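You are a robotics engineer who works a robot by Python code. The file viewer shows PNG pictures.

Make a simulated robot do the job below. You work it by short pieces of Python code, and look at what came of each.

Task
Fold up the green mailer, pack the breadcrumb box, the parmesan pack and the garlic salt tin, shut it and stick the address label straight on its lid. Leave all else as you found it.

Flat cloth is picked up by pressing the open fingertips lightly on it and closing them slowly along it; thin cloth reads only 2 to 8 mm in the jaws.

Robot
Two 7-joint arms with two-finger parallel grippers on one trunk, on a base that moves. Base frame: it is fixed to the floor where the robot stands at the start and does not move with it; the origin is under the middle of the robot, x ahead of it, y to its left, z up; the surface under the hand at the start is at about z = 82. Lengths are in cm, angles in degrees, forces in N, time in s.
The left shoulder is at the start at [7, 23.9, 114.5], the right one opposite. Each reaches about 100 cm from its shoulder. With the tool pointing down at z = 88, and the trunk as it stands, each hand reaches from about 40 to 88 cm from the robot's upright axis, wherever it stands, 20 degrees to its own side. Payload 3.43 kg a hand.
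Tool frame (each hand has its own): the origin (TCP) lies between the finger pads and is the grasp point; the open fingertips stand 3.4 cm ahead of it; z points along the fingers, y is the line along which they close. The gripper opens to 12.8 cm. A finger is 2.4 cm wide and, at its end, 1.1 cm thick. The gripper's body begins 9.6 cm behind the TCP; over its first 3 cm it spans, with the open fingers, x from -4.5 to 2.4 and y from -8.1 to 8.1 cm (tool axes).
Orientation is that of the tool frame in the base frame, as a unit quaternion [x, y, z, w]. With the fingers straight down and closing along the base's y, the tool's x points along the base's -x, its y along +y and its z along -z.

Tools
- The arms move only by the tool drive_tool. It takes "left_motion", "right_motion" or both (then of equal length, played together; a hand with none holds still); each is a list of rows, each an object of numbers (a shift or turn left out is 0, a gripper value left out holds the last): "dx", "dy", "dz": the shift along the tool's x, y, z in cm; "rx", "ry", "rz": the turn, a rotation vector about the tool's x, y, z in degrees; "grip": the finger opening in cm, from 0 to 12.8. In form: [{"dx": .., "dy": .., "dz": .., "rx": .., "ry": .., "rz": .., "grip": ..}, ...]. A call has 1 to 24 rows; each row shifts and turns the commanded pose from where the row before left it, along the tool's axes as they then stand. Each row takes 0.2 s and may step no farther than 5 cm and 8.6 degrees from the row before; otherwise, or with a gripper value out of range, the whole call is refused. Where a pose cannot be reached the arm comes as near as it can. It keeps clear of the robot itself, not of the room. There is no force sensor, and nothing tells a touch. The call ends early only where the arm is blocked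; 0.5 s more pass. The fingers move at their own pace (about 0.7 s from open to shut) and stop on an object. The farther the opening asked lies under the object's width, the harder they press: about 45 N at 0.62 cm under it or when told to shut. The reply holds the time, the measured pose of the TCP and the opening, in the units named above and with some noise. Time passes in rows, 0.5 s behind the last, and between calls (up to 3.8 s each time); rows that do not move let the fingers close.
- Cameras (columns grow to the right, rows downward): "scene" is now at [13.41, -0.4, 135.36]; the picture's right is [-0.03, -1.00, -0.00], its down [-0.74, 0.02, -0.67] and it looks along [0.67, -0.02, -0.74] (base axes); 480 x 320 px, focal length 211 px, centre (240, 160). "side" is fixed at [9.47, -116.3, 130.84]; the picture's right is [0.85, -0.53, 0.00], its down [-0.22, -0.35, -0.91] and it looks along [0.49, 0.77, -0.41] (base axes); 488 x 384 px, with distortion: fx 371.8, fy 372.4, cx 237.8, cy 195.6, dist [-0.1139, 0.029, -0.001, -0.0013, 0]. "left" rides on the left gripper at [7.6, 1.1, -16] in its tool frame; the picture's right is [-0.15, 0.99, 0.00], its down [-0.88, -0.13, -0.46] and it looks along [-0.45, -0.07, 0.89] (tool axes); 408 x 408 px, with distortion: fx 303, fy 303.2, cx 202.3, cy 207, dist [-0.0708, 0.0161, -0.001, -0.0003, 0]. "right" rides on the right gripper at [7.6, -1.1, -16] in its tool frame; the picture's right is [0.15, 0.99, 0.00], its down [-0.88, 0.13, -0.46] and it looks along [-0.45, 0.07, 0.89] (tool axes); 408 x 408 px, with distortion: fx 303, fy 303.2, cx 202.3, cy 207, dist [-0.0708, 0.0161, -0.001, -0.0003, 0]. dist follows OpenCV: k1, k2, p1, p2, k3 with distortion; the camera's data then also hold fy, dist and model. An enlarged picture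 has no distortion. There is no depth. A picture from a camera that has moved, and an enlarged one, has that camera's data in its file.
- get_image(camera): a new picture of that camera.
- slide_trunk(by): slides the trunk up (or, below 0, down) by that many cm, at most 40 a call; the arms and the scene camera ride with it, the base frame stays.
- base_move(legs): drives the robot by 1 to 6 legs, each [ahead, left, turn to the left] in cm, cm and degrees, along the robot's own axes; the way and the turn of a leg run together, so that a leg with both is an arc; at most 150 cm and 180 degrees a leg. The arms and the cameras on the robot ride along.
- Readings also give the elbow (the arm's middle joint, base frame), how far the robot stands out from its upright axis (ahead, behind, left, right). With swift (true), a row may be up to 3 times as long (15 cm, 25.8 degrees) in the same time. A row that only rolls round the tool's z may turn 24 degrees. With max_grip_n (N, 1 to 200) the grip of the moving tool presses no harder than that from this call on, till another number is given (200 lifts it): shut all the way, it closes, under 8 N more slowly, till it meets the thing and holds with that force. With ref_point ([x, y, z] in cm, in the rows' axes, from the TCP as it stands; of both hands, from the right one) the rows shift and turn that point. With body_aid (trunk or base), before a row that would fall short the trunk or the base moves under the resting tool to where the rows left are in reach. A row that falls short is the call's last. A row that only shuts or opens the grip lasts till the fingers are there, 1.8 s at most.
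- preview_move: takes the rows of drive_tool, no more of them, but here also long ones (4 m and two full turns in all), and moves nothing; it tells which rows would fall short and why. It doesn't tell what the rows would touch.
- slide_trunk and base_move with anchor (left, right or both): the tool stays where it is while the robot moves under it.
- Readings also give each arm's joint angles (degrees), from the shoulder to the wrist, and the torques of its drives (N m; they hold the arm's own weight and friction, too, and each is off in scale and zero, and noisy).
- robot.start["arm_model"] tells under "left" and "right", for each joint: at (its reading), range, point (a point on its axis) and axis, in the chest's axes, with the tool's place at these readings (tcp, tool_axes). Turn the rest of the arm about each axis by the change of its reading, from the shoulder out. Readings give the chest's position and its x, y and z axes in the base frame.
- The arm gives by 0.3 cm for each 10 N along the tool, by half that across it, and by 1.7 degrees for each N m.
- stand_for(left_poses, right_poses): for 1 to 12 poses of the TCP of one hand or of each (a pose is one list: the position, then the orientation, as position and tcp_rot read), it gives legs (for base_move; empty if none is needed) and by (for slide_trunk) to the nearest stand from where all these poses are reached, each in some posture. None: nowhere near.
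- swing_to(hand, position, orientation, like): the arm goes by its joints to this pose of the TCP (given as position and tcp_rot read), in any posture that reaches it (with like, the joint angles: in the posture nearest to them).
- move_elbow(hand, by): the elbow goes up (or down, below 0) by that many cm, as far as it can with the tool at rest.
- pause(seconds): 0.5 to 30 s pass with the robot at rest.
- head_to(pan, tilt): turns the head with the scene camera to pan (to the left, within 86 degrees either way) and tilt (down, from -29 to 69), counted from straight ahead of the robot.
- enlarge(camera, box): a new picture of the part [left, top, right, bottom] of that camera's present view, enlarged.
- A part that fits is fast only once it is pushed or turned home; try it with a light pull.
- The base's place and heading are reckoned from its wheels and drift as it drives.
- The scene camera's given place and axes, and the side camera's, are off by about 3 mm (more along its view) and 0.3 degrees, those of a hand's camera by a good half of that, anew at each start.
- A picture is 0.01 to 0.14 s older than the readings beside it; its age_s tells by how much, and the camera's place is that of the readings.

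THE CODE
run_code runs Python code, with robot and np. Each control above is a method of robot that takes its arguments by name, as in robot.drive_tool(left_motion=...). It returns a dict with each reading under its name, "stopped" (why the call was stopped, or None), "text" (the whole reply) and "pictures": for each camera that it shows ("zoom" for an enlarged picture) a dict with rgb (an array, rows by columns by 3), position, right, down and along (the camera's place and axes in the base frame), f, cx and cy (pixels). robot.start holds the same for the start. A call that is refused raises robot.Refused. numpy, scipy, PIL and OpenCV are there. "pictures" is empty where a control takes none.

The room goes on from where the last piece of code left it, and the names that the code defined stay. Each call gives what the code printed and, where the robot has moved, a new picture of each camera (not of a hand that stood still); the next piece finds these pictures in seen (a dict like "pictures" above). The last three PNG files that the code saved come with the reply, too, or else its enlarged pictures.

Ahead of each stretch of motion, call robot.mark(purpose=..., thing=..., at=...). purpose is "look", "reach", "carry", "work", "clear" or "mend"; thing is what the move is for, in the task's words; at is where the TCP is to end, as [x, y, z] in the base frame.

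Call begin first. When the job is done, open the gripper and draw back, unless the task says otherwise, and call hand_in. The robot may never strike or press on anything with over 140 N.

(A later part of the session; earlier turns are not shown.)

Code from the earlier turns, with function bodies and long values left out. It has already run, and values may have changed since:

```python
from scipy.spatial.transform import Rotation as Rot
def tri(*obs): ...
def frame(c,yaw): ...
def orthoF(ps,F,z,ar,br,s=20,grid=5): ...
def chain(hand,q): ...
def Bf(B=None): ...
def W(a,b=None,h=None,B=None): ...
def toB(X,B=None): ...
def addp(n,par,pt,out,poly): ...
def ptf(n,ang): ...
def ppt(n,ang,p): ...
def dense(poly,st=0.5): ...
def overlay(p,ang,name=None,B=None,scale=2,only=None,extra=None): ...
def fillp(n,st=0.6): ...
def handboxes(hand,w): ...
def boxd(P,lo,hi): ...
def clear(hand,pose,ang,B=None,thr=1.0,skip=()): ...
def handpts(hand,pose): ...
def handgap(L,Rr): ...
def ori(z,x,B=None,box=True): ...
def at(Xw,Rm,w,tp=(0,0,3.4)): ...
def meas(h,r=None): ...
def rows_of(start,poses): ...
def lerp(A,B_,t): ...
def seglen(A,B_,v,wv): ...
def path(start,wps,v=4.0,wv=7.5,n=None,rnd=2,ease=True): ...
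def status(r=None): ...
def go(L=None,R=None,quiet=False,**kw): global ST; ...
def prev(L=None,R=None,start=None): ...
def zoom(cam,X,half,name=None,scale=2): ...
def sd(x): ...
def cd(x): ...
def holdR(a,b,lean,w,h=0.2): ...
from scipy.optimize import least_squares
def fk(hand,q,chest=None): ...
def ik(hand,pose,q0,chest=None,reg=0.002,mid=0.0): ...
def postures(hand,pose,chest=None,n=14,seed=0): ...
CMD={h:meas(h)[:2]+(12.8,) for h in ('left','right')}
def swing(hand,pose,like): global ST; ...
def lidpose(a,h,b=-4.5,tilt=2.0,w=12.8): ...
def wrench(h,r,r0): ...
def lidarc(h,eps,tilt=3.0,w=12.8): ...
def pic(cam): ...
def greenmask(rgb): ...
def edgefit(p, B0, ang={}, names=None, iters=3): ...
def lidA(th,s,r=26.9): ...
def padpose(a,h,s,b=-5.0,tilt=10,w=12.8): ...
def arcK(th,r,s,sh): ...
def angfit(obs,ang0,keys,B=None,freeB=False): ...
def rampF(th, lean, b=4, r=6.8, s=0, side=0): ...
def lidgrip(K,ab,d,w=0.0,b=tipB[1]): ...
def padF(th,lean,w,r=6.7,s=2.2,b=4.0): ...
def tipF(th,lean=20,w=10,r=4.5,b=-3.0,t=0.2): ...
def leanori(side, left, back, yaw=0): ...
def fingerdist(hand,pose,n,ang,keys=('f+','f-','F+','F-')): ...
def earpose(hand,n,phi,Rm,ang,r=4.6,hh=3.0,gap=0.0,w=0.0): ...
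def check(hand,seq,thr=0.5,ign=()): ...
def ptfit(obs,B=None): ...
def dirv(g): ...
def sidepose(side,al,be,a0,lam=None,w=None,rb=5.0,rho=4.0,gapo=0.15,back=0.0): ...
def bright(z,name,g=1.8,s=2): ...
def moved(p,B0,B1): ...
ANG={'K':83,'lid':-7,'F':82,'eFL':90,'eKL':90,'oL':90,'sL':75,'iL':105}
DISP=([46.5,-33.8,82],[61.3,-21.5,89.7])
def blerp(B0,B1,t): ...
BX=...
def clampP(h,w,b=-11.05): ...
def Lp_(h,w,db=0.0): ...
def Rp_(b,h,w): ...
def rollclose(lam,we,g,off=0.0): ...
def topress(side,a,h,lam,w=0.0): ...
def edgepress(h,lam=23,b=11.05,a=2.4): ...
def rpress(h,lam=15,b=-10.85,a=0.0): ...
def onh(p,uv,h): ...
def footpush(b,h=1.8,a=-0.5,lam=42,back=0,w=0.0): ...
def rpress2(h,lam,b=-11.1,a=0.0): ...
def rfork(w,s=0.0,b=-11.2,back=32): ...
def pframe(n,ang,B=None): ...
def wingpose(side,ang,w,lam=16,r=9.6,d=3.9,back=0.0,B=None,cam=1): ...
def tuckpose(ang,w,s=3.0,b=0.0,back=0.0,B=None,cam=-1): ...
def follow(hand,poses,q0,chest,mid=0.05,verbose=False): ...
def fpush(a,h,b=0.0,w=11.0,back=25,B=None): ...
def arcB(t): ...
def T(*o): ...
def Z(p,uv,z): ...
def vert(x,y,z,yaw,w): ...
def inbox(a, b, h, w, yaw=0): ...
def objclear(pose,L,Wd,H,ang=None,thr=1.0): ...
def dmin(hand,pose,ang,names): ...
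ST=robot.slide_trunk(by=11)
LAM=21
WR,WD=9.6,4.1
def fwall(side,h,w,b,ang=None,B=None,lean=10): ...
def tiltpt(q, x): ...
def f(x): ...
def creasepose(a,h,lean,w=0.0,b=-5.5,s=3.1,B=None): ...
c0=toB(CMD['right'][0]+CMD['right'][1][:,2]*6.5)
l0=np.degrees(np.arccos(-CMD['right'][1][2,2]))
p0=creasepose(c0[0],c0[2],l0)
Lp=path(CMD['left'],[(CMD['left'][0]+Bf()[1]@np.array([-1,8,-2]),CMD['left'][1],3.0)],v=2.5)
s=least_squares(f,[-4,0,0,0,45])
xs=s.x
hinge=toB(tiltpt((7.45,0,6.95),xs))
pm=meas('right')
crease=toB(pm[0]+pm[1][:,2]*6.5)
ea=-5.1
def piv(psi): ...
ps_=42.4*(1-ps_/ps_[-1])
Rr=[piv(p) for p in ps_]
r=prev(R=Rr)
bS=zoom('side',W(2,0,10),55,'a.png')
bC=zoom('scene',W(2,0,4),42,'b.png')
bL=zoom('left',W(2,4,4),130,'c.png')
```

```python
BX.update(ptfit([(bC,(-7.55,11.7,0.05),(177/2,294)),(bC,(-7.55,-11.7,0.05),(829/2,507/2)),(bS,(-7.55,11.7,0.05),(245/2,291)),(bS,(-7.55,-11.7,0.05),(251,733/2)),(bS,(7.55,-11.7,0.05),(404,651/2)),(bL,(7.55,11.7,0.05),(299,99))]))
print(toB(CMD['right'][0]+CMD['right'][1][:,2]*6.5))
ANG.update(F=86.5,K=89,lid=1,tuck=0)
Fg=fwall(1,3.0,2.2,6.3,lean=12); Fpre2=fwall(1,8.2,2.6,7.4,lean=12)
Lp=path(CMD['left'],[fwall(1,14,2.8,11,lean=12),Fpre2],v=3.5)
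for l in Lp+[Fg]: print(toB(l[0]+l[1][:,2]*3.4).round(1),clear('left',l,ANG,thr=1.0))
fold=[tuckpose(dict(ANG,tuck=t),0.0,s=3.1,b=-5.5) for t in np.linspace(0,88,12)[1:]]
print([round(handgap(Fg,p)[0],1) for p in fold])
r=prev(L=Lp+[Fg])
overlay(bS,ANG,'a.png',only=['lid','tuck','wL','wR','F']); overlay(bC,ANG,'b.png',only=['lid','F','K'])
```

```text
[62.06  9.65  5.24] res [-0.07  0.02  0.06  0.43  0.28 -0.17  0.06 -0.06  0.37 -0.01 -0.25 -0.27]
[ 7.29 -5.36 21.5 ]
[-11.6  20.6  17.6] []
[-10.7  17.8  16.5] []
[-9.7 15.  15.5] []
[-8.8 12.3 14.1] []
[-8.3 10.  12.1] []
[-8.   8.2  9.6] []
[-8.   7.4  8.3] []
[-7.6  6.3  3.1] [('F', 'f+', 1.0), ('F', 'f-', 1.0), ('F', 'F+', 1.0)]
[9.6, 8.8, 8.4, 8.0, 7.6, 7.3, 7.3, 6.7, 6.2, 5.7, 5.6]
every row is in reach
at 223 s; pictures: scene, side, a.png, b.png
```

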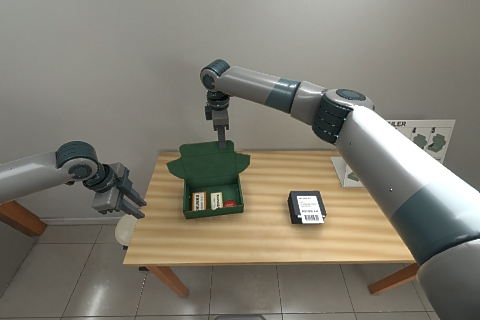

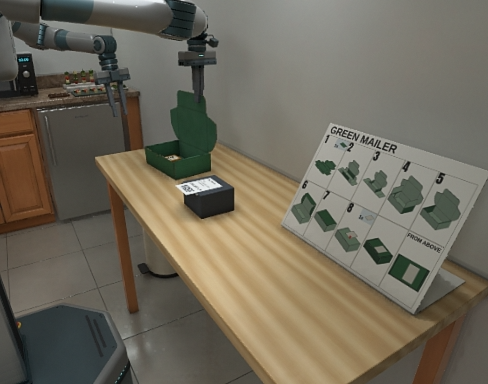

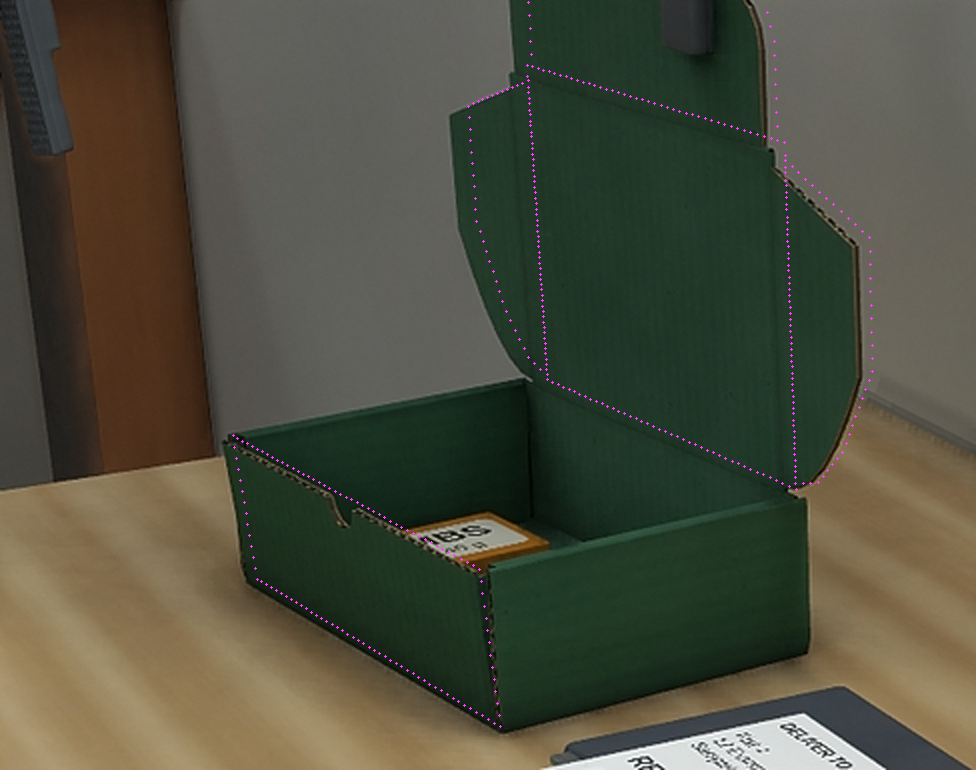

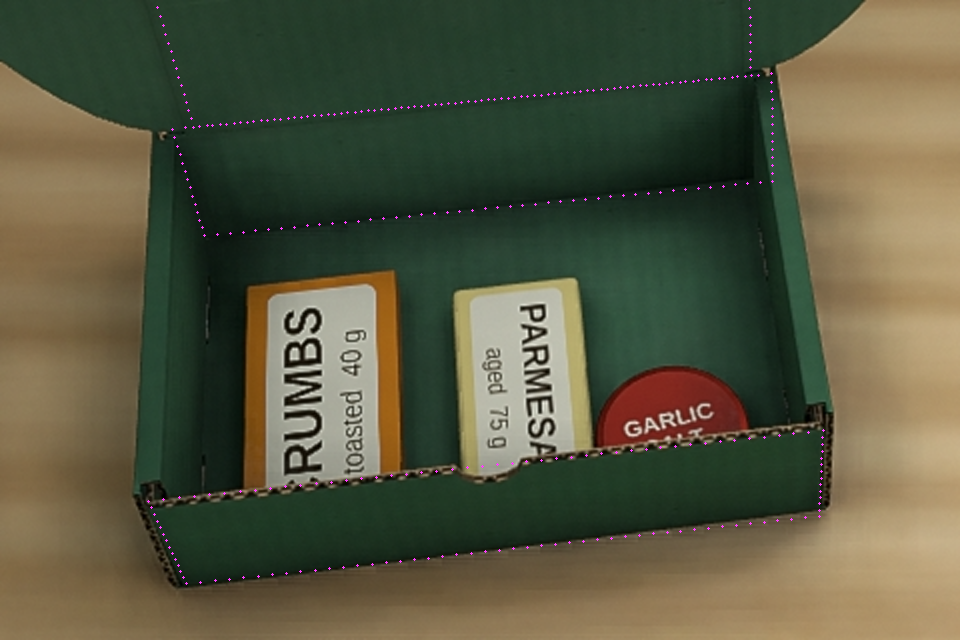

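```python
def tipback(p,psi,B=None,shift=0.0):
    c=W(7.55,0,0,B=B); ax=Bf(B)[1][:,1]; D=Rot.from_rotvec(ax*np.radians(psi)).as_matrix()
    return (c+D@(p[0]-c)+Bf(B)[1][:,0]*shift,D@p[1],p[2])
for ln in (12,25):
    Fg=fwall(1,3.0,2.2,6.3,lean=ln)
    e,m,qs=follow('left',[tipback(Fg,t) for t in (0,10,20,30,40,45)],ST['left_joint angles'],None,mid=0.1); print(ln,round(e,2),round(m),qs[0].round(0),qs[-1].round(0))
    print(clear('left',Fg,ANG,thr=1.0))
for t in (30,38,45):
    print(t,tipback((W(ppt('tuck',dict(ANG,tuck=50),[[28.85,-10,0.1]]))[0],np.eye(3),0),t)[0].round(1))
Fg=fwall(1,3.0,2.2,6.3,lean=12)
r=prev(L=Lp+[Fg]+[tipback(Fg,t) for t in (10,20,30,40,45)])
```

```text
12 0.0 11 [ 51.  40. -82. 103.  58. -68. -21.] [  68.   16.  -85.   38.  108. -104.  -58.]
[('F', 'f+', 1.0), ('F', 'f-', 1.0), ('F', 'F+', 1.0)]
25 0.0 16 [ 46.  45. -78. 102.  66. -54. -33.] [ 64.  22. -77.  44. 112. -99. -56.]
[('F', 'f+', 1.0), ('F', 'f-', 1.0), ('F', 'F+', 1.0), ('F', 'F-', 1.0)]
30 [ 81.2   1.4 100.6]
38 [83.7  1.6 98.9]
45 [85.6  1.8 97.2]
every row is in reach
at 223 s; pictures: scene, side
```

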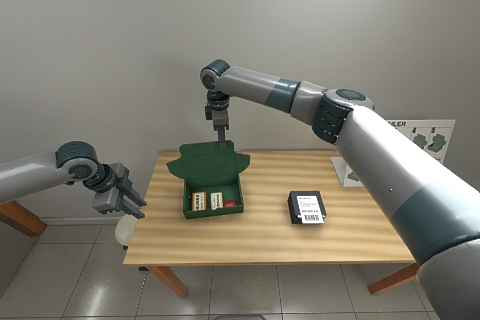

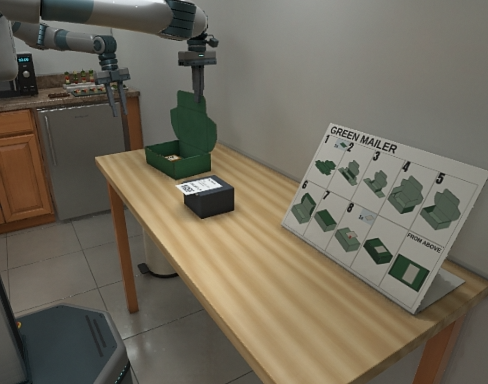

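```python
LN=16
Fpre2=fwall(1,7.6,2.6,7.0,lean=LN)
Lp=path(CMD['left'],[fwall(1,13,2.8,10,lean=LN),Fpre2],v=3.8)
robot.mark(purpose='mend',thing='green mailer',at=[float(x) for x in Fpre2[0]])
go(L=Lp)
zl=zoom('left',W(-7.7,5,5),130); overlay(zl,ANG,'a.png',only=['F','sL'])
```

```text
left tcp [53.17 16.84 92.78] tipB [-8.    7.02  7.52] err [-0.09  0.03 -0.17] rot [-0.36 -0.12  0.01] w 2.62 q [52.0, 44.5, -78.8, 108.8, 62.2, -66.9, -22.7]
right tcp [ 69.81   4.97 110.13] tipB [ 7.29 -5.36 24.73] err [-0.   -0.01  0.13] rot [ 0.08 -0.08  0.26] w 0.14 q [80.7, 2.7, -83.9, 63.0, 79.0, -90.3, -36.2]
chest [0.53, 0.21, 140.88] stopped None
at 225 s; pictures: scene, left, side, a.png
```

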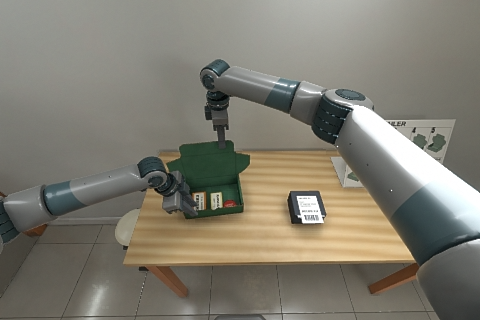

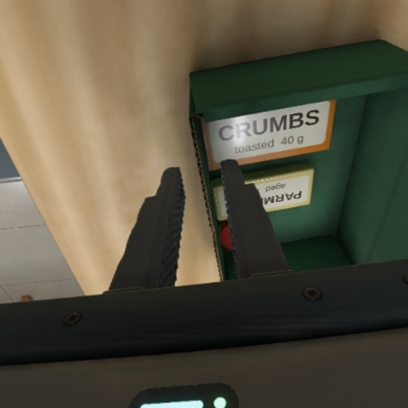

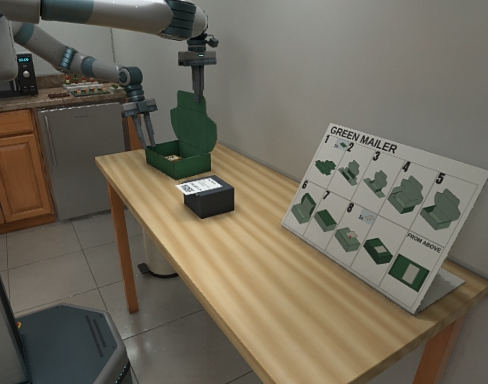

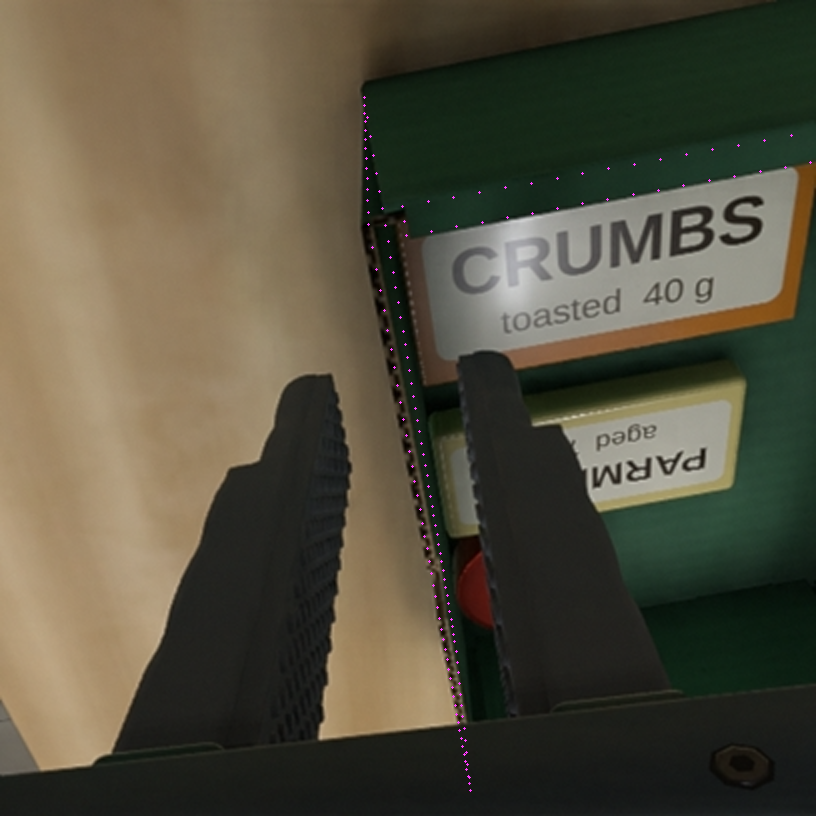

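```python
Fg=fwall(1,3.2,2.2,5.75,lean=LN)
robot.mark(purpose='reach',thing='green mailer',at=[float(x) for x in Fg[0]])
go(L=path(CMD['left'],[Fg],v=2.5)+[(Fg[0],Fg[1],0.0)],quiet=True)
T0=CMD['right']; CR=T0[0]+T0[1][:,2]*6.5; AXb=-T0[1][:,0]
def tfold(t,w=0.0,back=0.0,db=0.0):
    D=Rot.from_rotvec(-AXb*np.radians(t)).as_matrix(); Rm=D@T0[1]
    return (CR+D@(T0[0]-CR)-Rm[:,2]*back+AXb*db,Rm,w)
print(toB(tfold(82)[0]))
robot.mark(purpose='work',thing='green mailer',at=[float(x) for x in tfold(84)[0]])
go(R=[tfold(t) for t in (3,9,16,23,30,37,42)])
zs=zoom('side',W(2,0,13),58,'a.png')
zr=zoom('right',W(3,-8,12),170,'b.png')
```

```text
[ 0.85 -5.4  22.4 ]
left tcp [53.61 15.24 88.42] tipB [-7.7   5.41  3.16] err [-0.03 -0.35 -0.14] rot [ 0.04 -0.16  0.19] w 0.24 q [49.0, 40.6, -80.0, 102.8, 58.8, -63.9, -23.4]
right tcp [ 65.57   4.58 108.43] tipB [ 5.3  -5.33 23.9 ] err [0.09 0.03 0.1 ] rot [0.16 0.18 0.23] w 0.14 q [76.0, 13.5, -96.5, 105.0, 32.0, -83.8, 1.9]
chest [0.53, 0.12, 141.14] stopped None
at 229 s; pictures: scene, right, left, side, a.png, b.png
```

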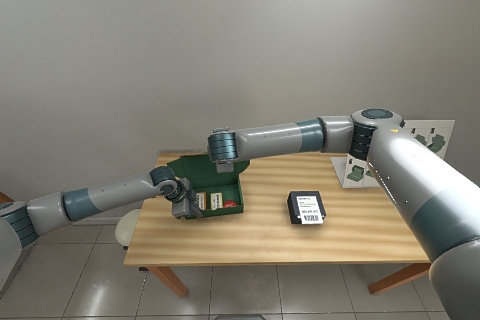

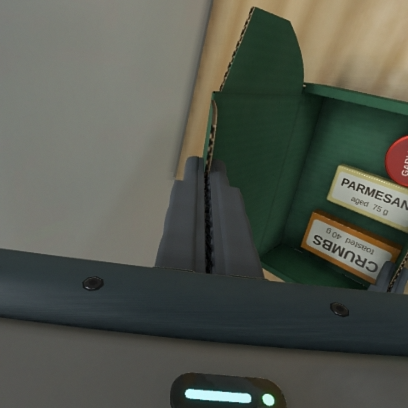

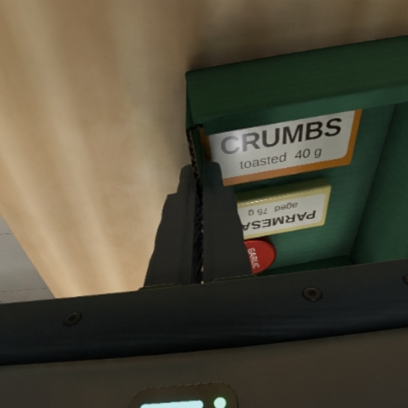

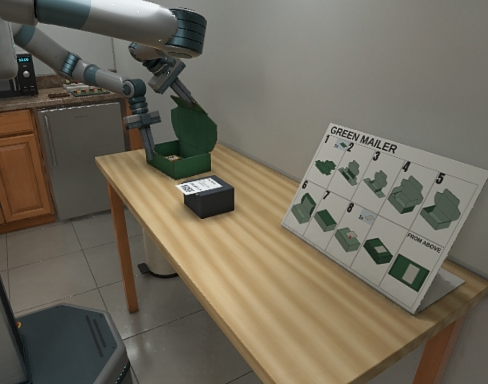

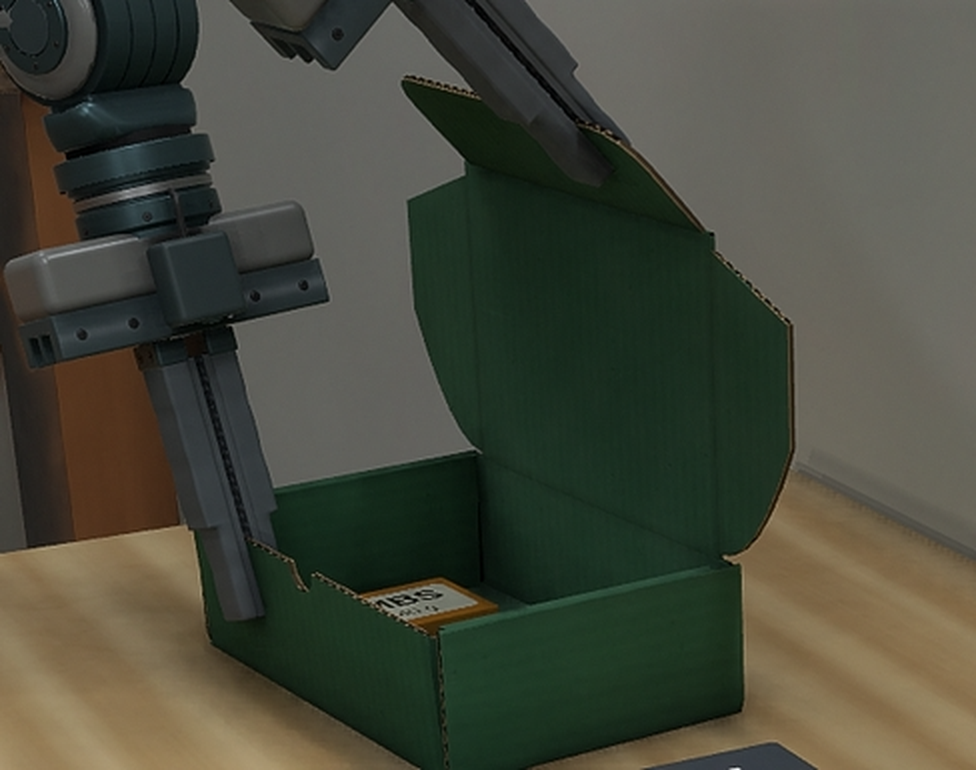

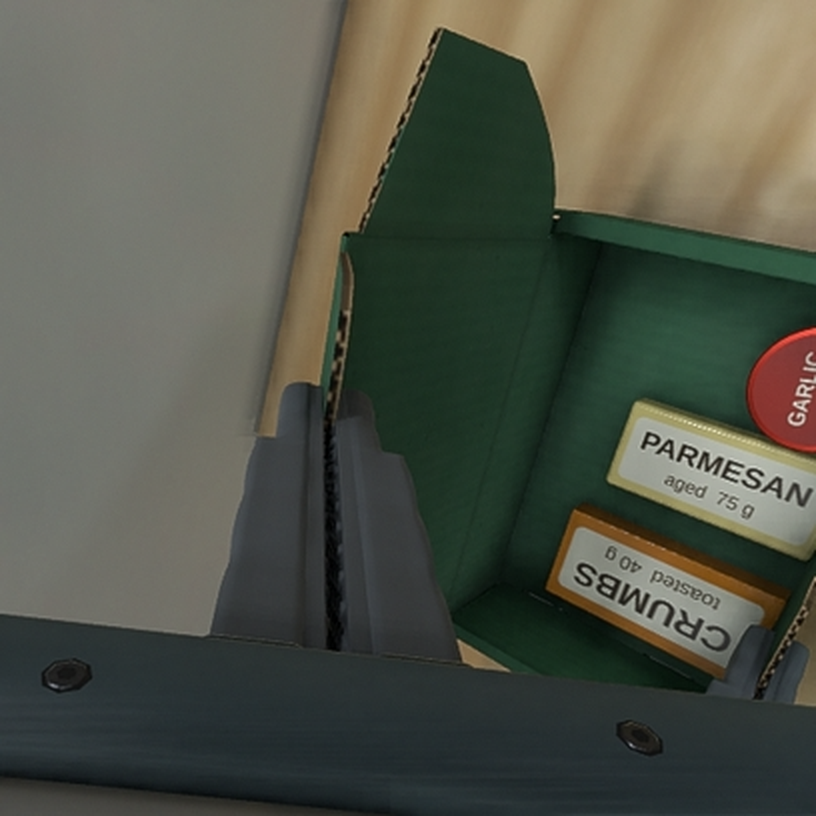

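```python
robot.mark(purpose='work',thing='green mailer',at=[float(x) for x in tfold(82)[0]])
go(R=[tfold(t) for t in (46,53,61,69,76,81,82,80,74,67,60,54,51)]+[tfold(51,3.0)])
zs=zoom('side',W(2,0,13),58,'a.png')
zr=zoom('right',W(4,-8,22),110,'b.png')
```

```text
left tcp [53.72 15.34 88.38] tipB [-7.58  5.5   3.12] err [ 0.08 -0.25 -0.18] rot [ 0.05 -0.17  0.11] w 0.24 q [49.2, 40.7, -80.0, 103.0, 58.9, -64.1, -23.4]
right tcp [ 64.84   4.56 107.58] tipB [ 4.94 -5.3  23.44] err [ 0.06  0.08 -0.01] rot [-0.15  0.08  0.11] w 2.96 q [73.8, 13.4, -100.6, 108.2, 19.1, -86.2, 7.6]
chest [0.51, 0.09, 141.05] stopped None
at 232 s; pictures: scene, right, side, a.png, b.png
```

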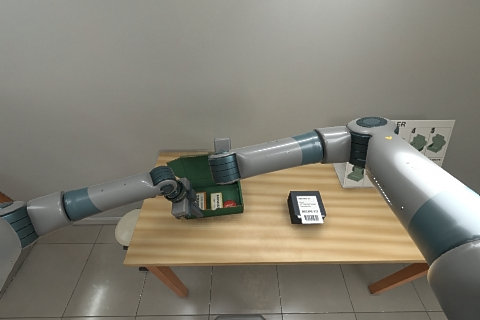

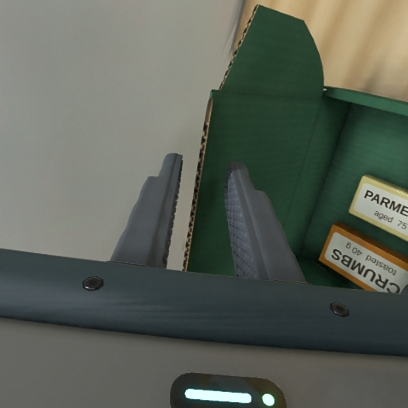

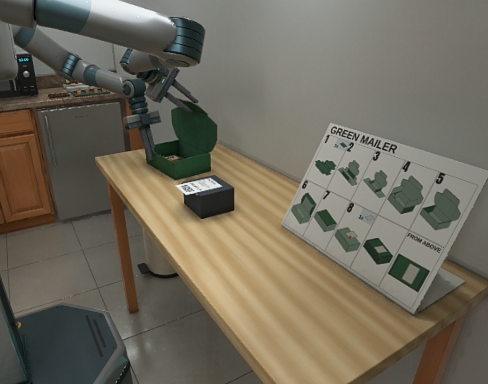

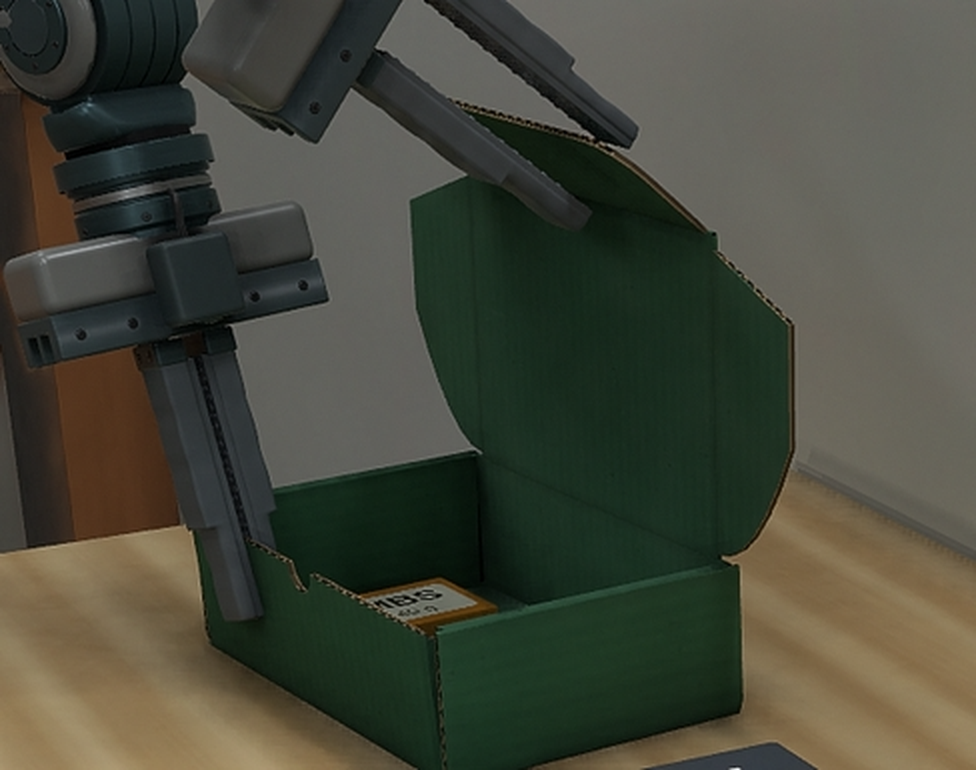

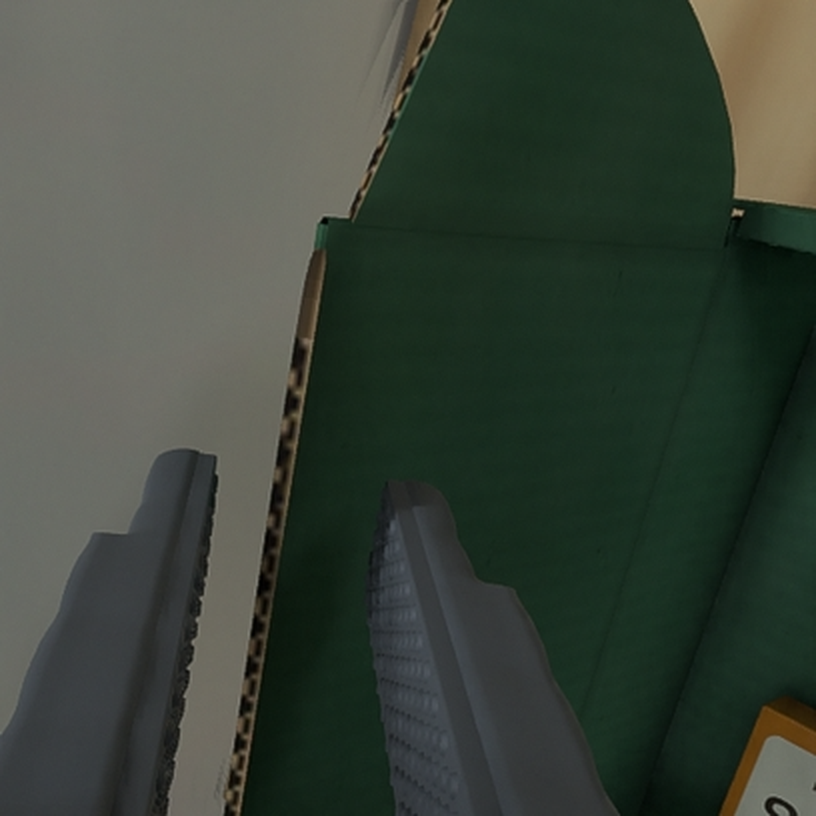

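```python
ANG.update(tuck=49,K=89.5,lid=0.5)
WRhi=wingpose(-1,ANG,2.6,lam=LAM,r=WR,d=WD,back=8)
Rr=path(CMD['right'],[tfold(50,3.0,db=-8.5),WRhi],v=3.5)
F0_=CMD['left']
tl=[0,0,0,0,2,7,13,19,25,30,34,37,38]
Lp=[tipback(F0_,t) for t in tl]
print(len(Rr),[clear('right',p,ANG,thr=0.8) for p in Rr],[round(handgap(Lp[min(i,len(Lp)-1)],Rr[min(i,len(Rr)-1)])[0],1) for i in range(max(len(Lp),len(Rr)))])
r=prev(L=Lp,R=Rr)
if 'every row' in r['text']:
    robot.mark(purpose='mend',thing='green mailer',at=[float(x) for x in Lp[-1][0]])
    go(L=Lp,R=Rr)
zs=zoom('side',W(8,0,11),58,'a.png')
```

```text
10 [[], [], [], [], [], [], [], [], [], []] [10.1, 13.4, 16.6, 18.5, 20.0, 20.3, 20.5, 20.9, 21.4, 21.5, 21.4, 21.4, 21.4]
every row is in reach
left tcp [61.04 16.24 96.59] tipB [-2.27  5.71 11.9 ] err [ 0.13 -0.02 -0.05] rot [-0.19  0.04  0.01] w 0.24 q [62.4, 24.3, -74.9, 57.2, 100.6, -96.4, -49.4]
right tcp [ 71.34  -8.33 109.35] tipB [  7.6  -17.52  24.18] err [ 0.09 -0.06  0.16] rot [ 0.13 -0.11  0.26] w 2.68 q [80.3, 25.5, -87.4, 73.3, 97.9, -71.8, -50.8]
chest [0.79, 0.02, 141.17] stopped None
at 235 s; pictures: scene, right, left, side, a.png
```

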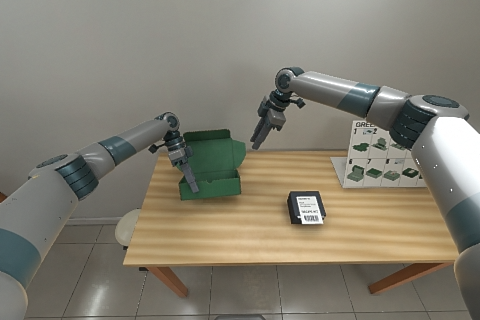

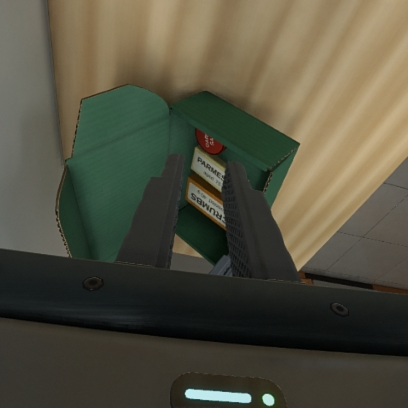

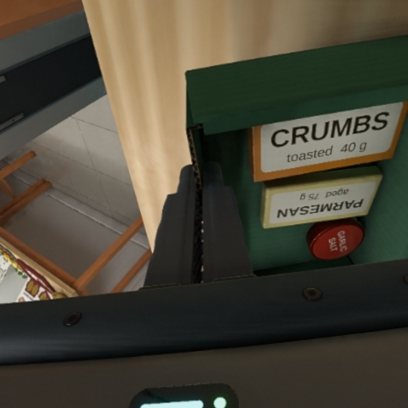

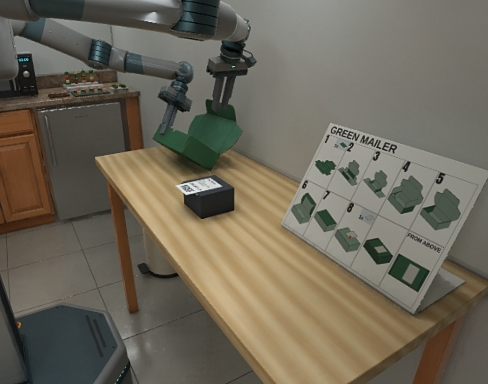

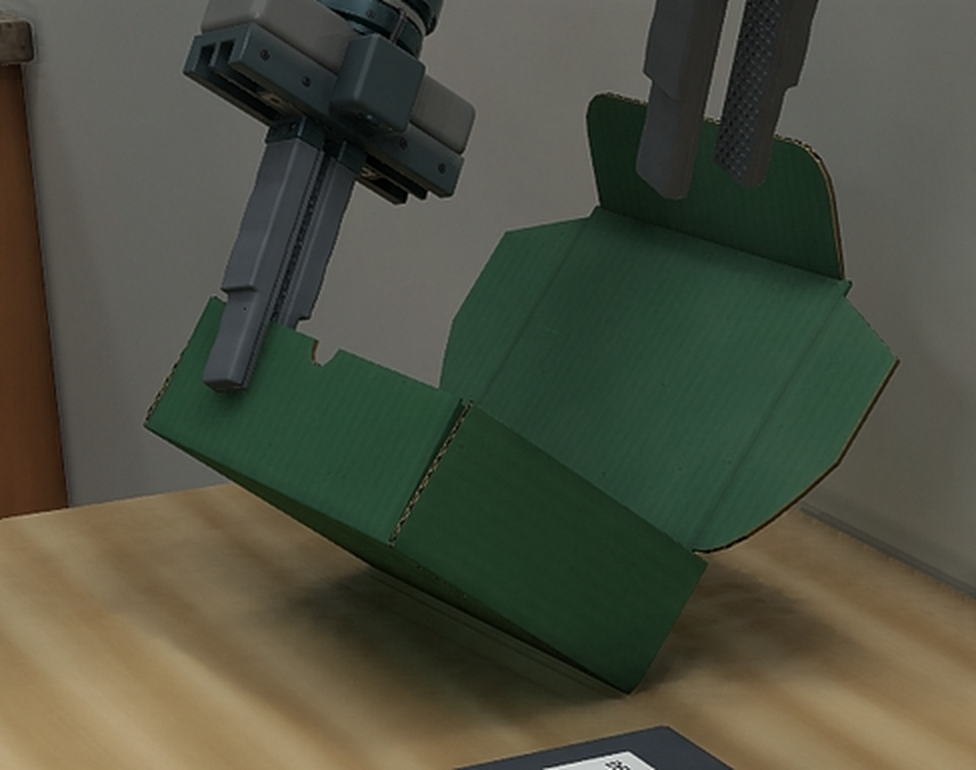

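```python
Lp=[tipback(F0_,t) for t in (36,31,25,19,13,8,4,1.2,0)]+[(F0_[0],F0_[1],2.4)]
robot.mark(purpose='mend',thing='green mailer',at=[float(x) for x in F0_[0]])
ok=go(L=Lp)
WLpre=wingpose(1,ANG,2.6,lam=LAM,r=WR,d=WD,back=4.8); WRpre=wingpose(-1,ANG,2.6,lam=LAM,r=WR,d=WD,back=4.8)
Lp=path(CMD['left'],[fwall(1,9.5,2.4,7.5,lean=LN),(WLpre[0]+Bf()[1]@np.array([-7,1.5,2.5]),WLpre[1],2.6),(WLpre[0]+Bf()[1]@np.array([-1.5,0.8,1.8]),WLpre[1],2.6),WLpre],v=4.0)
Rr=path(CMD['right'],[WRpre],n=len(Lp))
print([clear('left',p,ANG,thr=0.8) for p in Lp])
r=prev(L=Lp,R=Rr)
```

```text
left tcp [53.61 15.5  88.52] tipB [-7.69  5.65  3.26] err [-0.03 -0.09 -0.04] rot [-0.28 -0.06 -0.16] w 2.44 q [50.0, 41.1, -81.1, 102.9, 59.8, -63.0, -23.9]
right tcp [ 71.32  -8.3  109.35] tipB [  7.58 -17.5   24.17] err [ 0.07 -0.03  0.16] rot [-0.03 -0.14  0.42] w 2.68 q [80.3, 25.4, -87.4, 73.0, 98.0, -71.9, -50.9]
chest [0.61, 0.04, 140.87] stopped None
[[], [], [], [], [], [], [], [], [], []]
every row is in reach
at 238 s; pictures: scene, left, side
```

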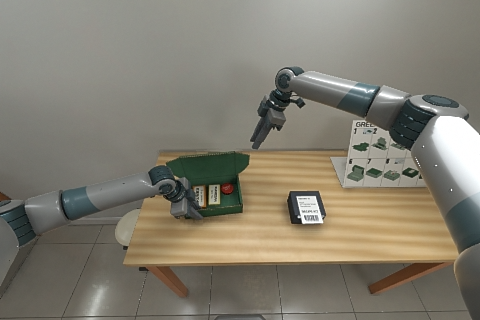

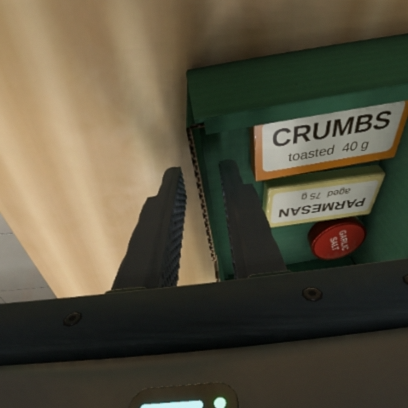

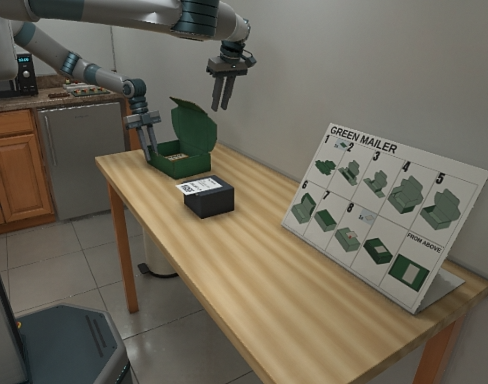

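```python
robot.mark(purpose='reach',thing='green mailer',at=[float(x) for x in WLpre[0]])
go(L=Lp,R=Rr)
wl=zoom('left',W(4,12,14),150); overlay(wl,ANG,'a.png',only=['lid','tuck','wL','sL','oL'])
wr=zoom('right',W(4,-12,14),150); overlay(wr,ANG,'b.png',only=['lid','tuck','wR','sR','oR'])
zc=zoom('scene',W(0,0,10),52); overlay(zc,ANG,'c.png',only=['tuck','wL','wR','F'])
```

```text
left tcp [ 67.91  27.94 106.2 ] tipB [ 7.5  16.45 21.03] err [-0.03  0.14 -0.01] rot [-0.21 -0.18  0.07] w 2.54 q [66.4, 45.8, -70.4, 82.7, 90.1, -76.6, -52.6]
right tcp [ 71.13  -7.1  106.21] tipB [  7.5  -16.29  21.03] err [-0.01  0.03  0.  ] rot [-0.03 -0.14  0.42] w 2.68 q [78.2, 23.8, -88.7, 71.5, 96.9, -69.2, -51.4]
chest [0.8, 0.07, 141.27] stopped None
at 240 s; pictures: scene, right, left, side, a.png, b.png, c.png
```

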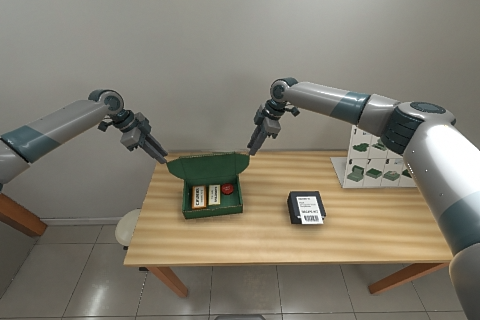

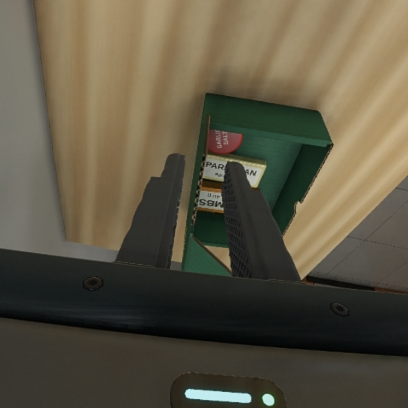

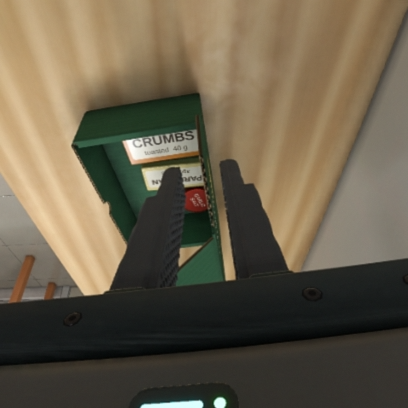

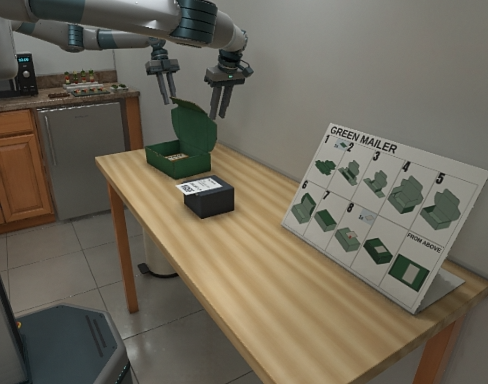

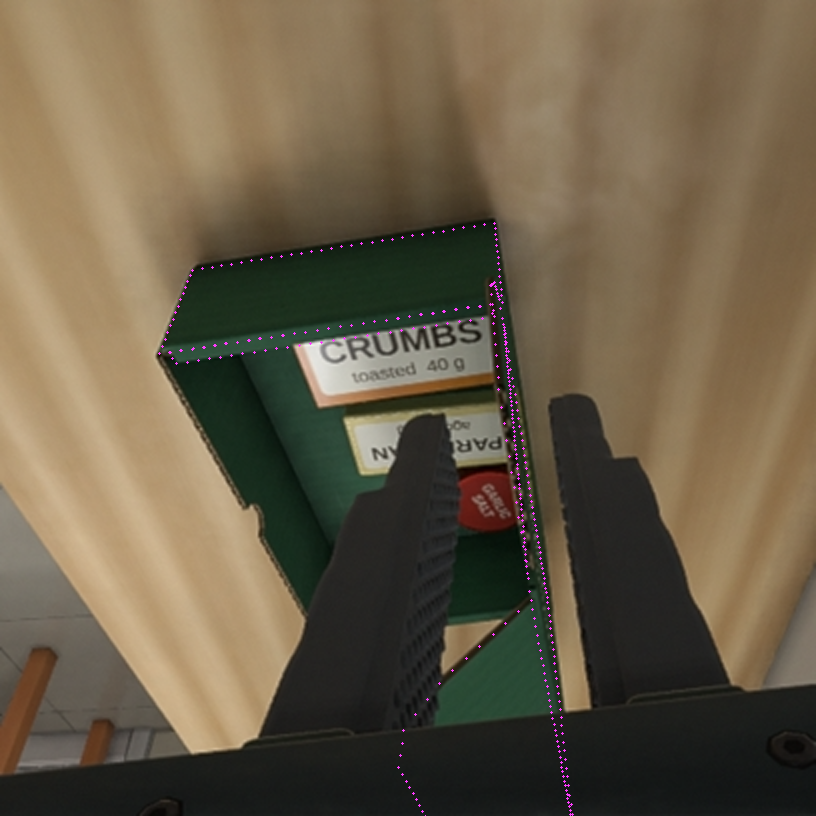

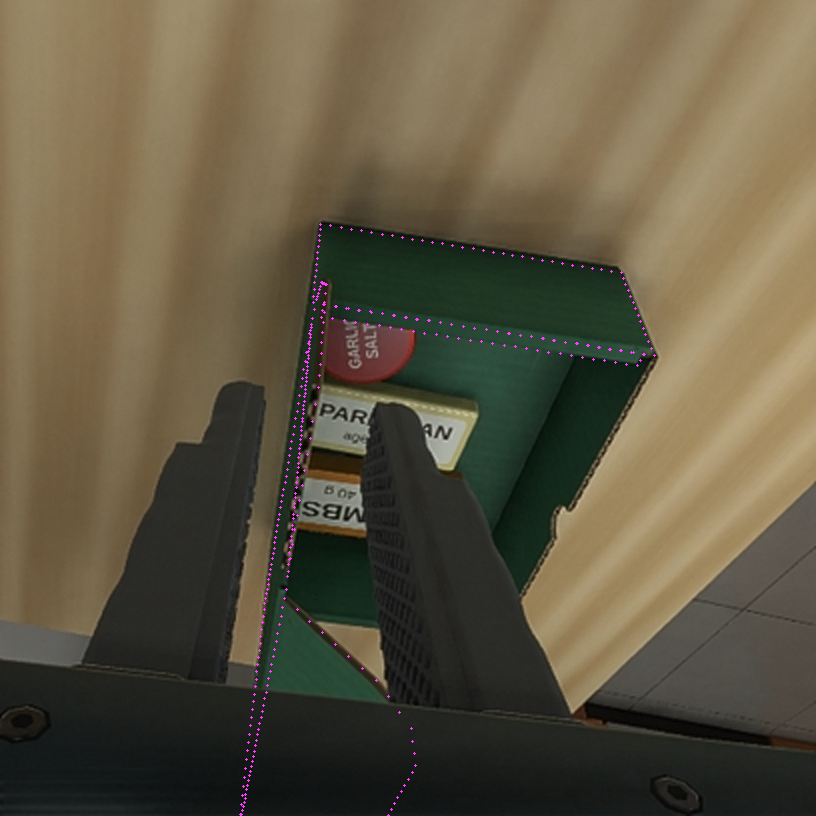

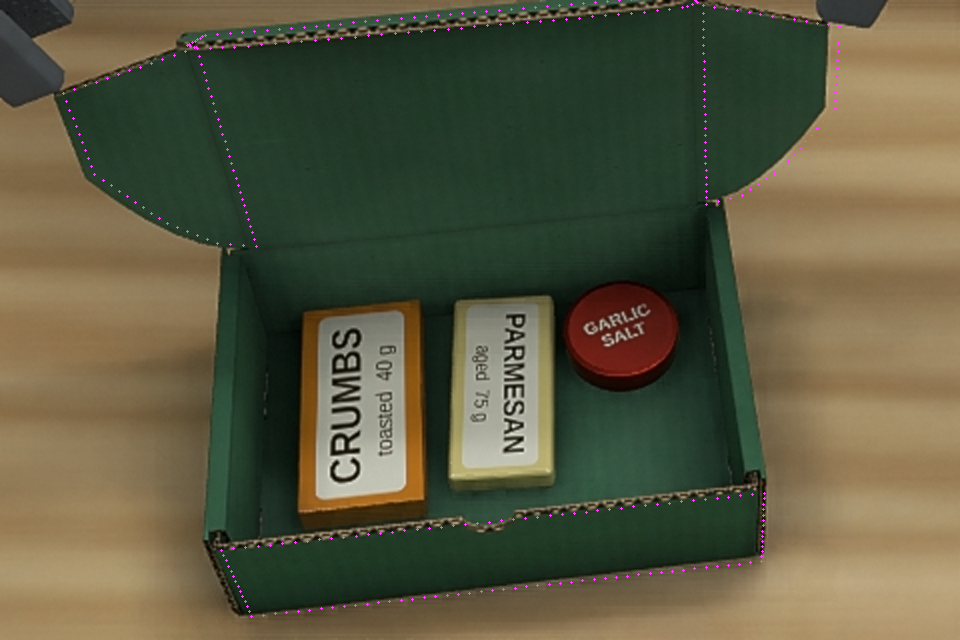

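```python
def wp(side,t,lid,w=0.0,back=0.0): return wingpose(side,dict(ANG,wL=t,wR=t,lid=lid),w,lam=LAM,r=WR,d=WD,back=back)
L0=ANG['lid']; WT=97
wt=np.cumsum([0.5]+[1]*11+[0.5]); wt=wt/wt[-1]*WT
ld=[L0+x for x in (3,9,16,23,30,37,44,50,54)]
seqs={s_:[wp(s_,t,L0) for t in wt]+[wp(s_,WT,l) for l in ld] for s_ in (1,-1)}
angs=[dict(ANG,wL=t,wR=t) for t in wt]+[dict(ANG,wL=WT,wR=WT,lid=l) for l in ld]
for a_,l,r_ in zip(angs,seqs[1],seqs[-1]):
    print(round(a_['wL']),a_['lid'],clear('left',l,a_,thr=1.3,skip=('wL',)),clear('right',r_,a_,thr=1.3,skip=('wR',)),round(handgap(l,r_)[0],1),round(handpts('right',r_)[:,2].min()-82,1),round(float(boxd(handpts('right',r_),*DISP).min()),1))
r=prev(L=[wp(1,0,L0,2.6)]+seqs[1],R=[wp(-1,0,L0,2.6)]+seqs[-1])
```

```text
4 0.5 [] [] 26.8 16.1 20.0
12 0.5 [] [] 26.4 16.1 19.8
20 0.5 [] [] 24.9 16.1 19.8
28 0.5 [] [] 22.6 16.1 19.9
36 0.5 [] [] 20.3 16.1 19.8
44 0.5 [] [] 18.0 16.1 19.8
53 0.5 [] [] 15.7 16.1 20.0
61 0.5 [] [] 13.6 16.1 20.2
69 0.5 [] [] 11.6 16.1 20.5
77 0.5 [] [] 9.8 16.1 21.0
85 0.5 [] [] 8.3 16.1 21.5
93 0.5 [] [] 6.1 16.1 22.1
97 0.5 [('tuck', 'F-', 1.09)] [('tuck', 'F+', 1.09)] 4.3 16.1 22.5
97 3.5 [('tuck', 'F-', 1.09)] [('tuck', 'F+', 1.09)] 4.3 15.8 22.2
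97 9.5 [('tuck', 'F-', 1.09)] [('tuck', 'F+', 1.09)] 4.3 15.2 21.8
97 16.5 [('tuck', 'F-', 1.09)] [('tuck', 'F+', 1.09)] 4.3 14.3 21.3
97 23.5 [('tuck', 'F-', 1.09)] [('tuck', 'F+', 1.09)] 4.3 13.3 19.9
97 30.5 [('tuck', 'F-', 1.09)] [('tuck', 'F+', 1.09)] 4.3 12.2 18.2
97 37.5 [('tuck', 'F-', 1.09)] [('tuck', 'F+', 1.09)] 4.3 11.1 16.6
97 44.5 [('tuck', 'F-', 1.09)] [('tuck', 'F+', 1.09)] 4.3 9.3 15.2
97 50.5 [('tuck', 'F-', 1.09)] [('tuck', 'F+', 1.09)] 4.3 6.1 14.3
97 54.5 [('tuck', 'F-', 1.09), ('oL', 'f+', 1.12), ('sL', 'f+', 0.97), ('iL', 'f+', 0.97)] [('tuck', 'F+', 1.09), ('eFR', 'f-', 1.3), ('oR', 'f-', 1.12), ('sR', 'f-', 0.97), ('iR', 'f-', 0.97)] 4.3 3.9 14.0
every row is in reach
at 240 s; pictures: scene, side
```

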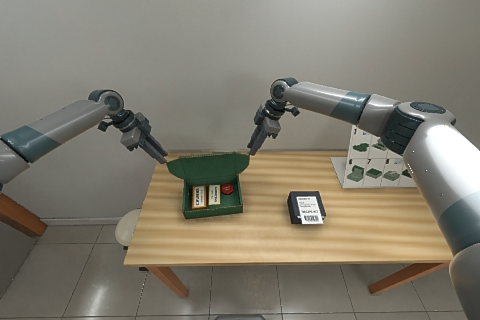

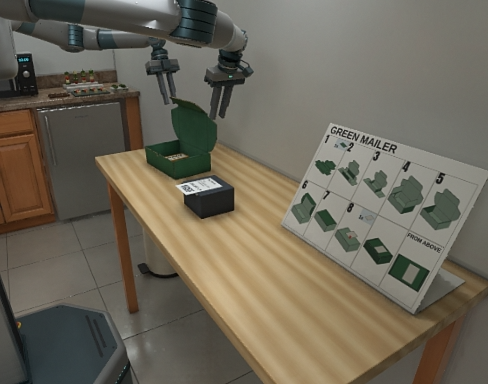

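```python
WT=96
robot.mark(purpose='reach',thing='green mailer',at=[float(x) for x in wp(1,0,L0)[0]])
go(L=path(CMD['left'],[wp(1,0,L0,2.0)],v=2.5)+[wp(1,0,L0,0.0)],R=path(CMD['right'],[wp(-1,0,L0,2.0)],v=2.5)+[wp(-1,0,L0,0.0)])
robot.mark(purpose='work',thing='green mailer',at=[float(x) for x in wp(1,WT,L0)[0]])
tt=(3,10,18,26,34,42,47)
go(L=[wp(1,t,L0) for t in tt],R=[wp(-1,t,L0) for t in tt])
zs=zoom('side',W(2,0,13),58); overlay(zs,dict(ANG,wL=47,wR=47),'a.png',only=['tuck','wL','wR','F'])
```

```text
left tcp [ 68.14  26.05 101.59] tipB [ 7.55 14.55 16.42] err [ 0.04 -0.04 -0.13] rot [-0.2  -0.04 -0.04] w 0.19 q [64.2, 43.2, -72.8, 80.0, 88.6, -72.4, -53.3]
right tcp [ 71.18  -5.22 101.73] tipB [  7.71 -14.42  16.55] err [0.19 0.2  0.01] rot [-0.12  0.18 -0.01] w 0.18 q [74.8, 20.9, -89.0, 67.6, 95.1, -66.9, -52.3]
chest [0.61, 0.18, 141.02] stopped None
left tcp [ 64.44  24.15 101.72] tipB [ 4.6  13.39 16.55] err [ 0.06  0.1  -0.  ] rot [ 0.   -0.46 -0.2 ] w 0.19 q [60.0, 48.3, -74.0, 103.1, 63.2, -67.0, 15.8]
right tcp [ 67.2   -4.   101.79] tipB [  4.77 -13.22  16.62] err [0.24 0.09 0.07] rot [ 0.11 -0.17  0.14] w 0.18 q [76.0, 26.1, -95.5, 92.3, 68.2, -59.0, 22.7]
chest [0.67, 0.1, 141.19] stopped None
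at 245 s; pictures: scene, right, left, side, a.png
```

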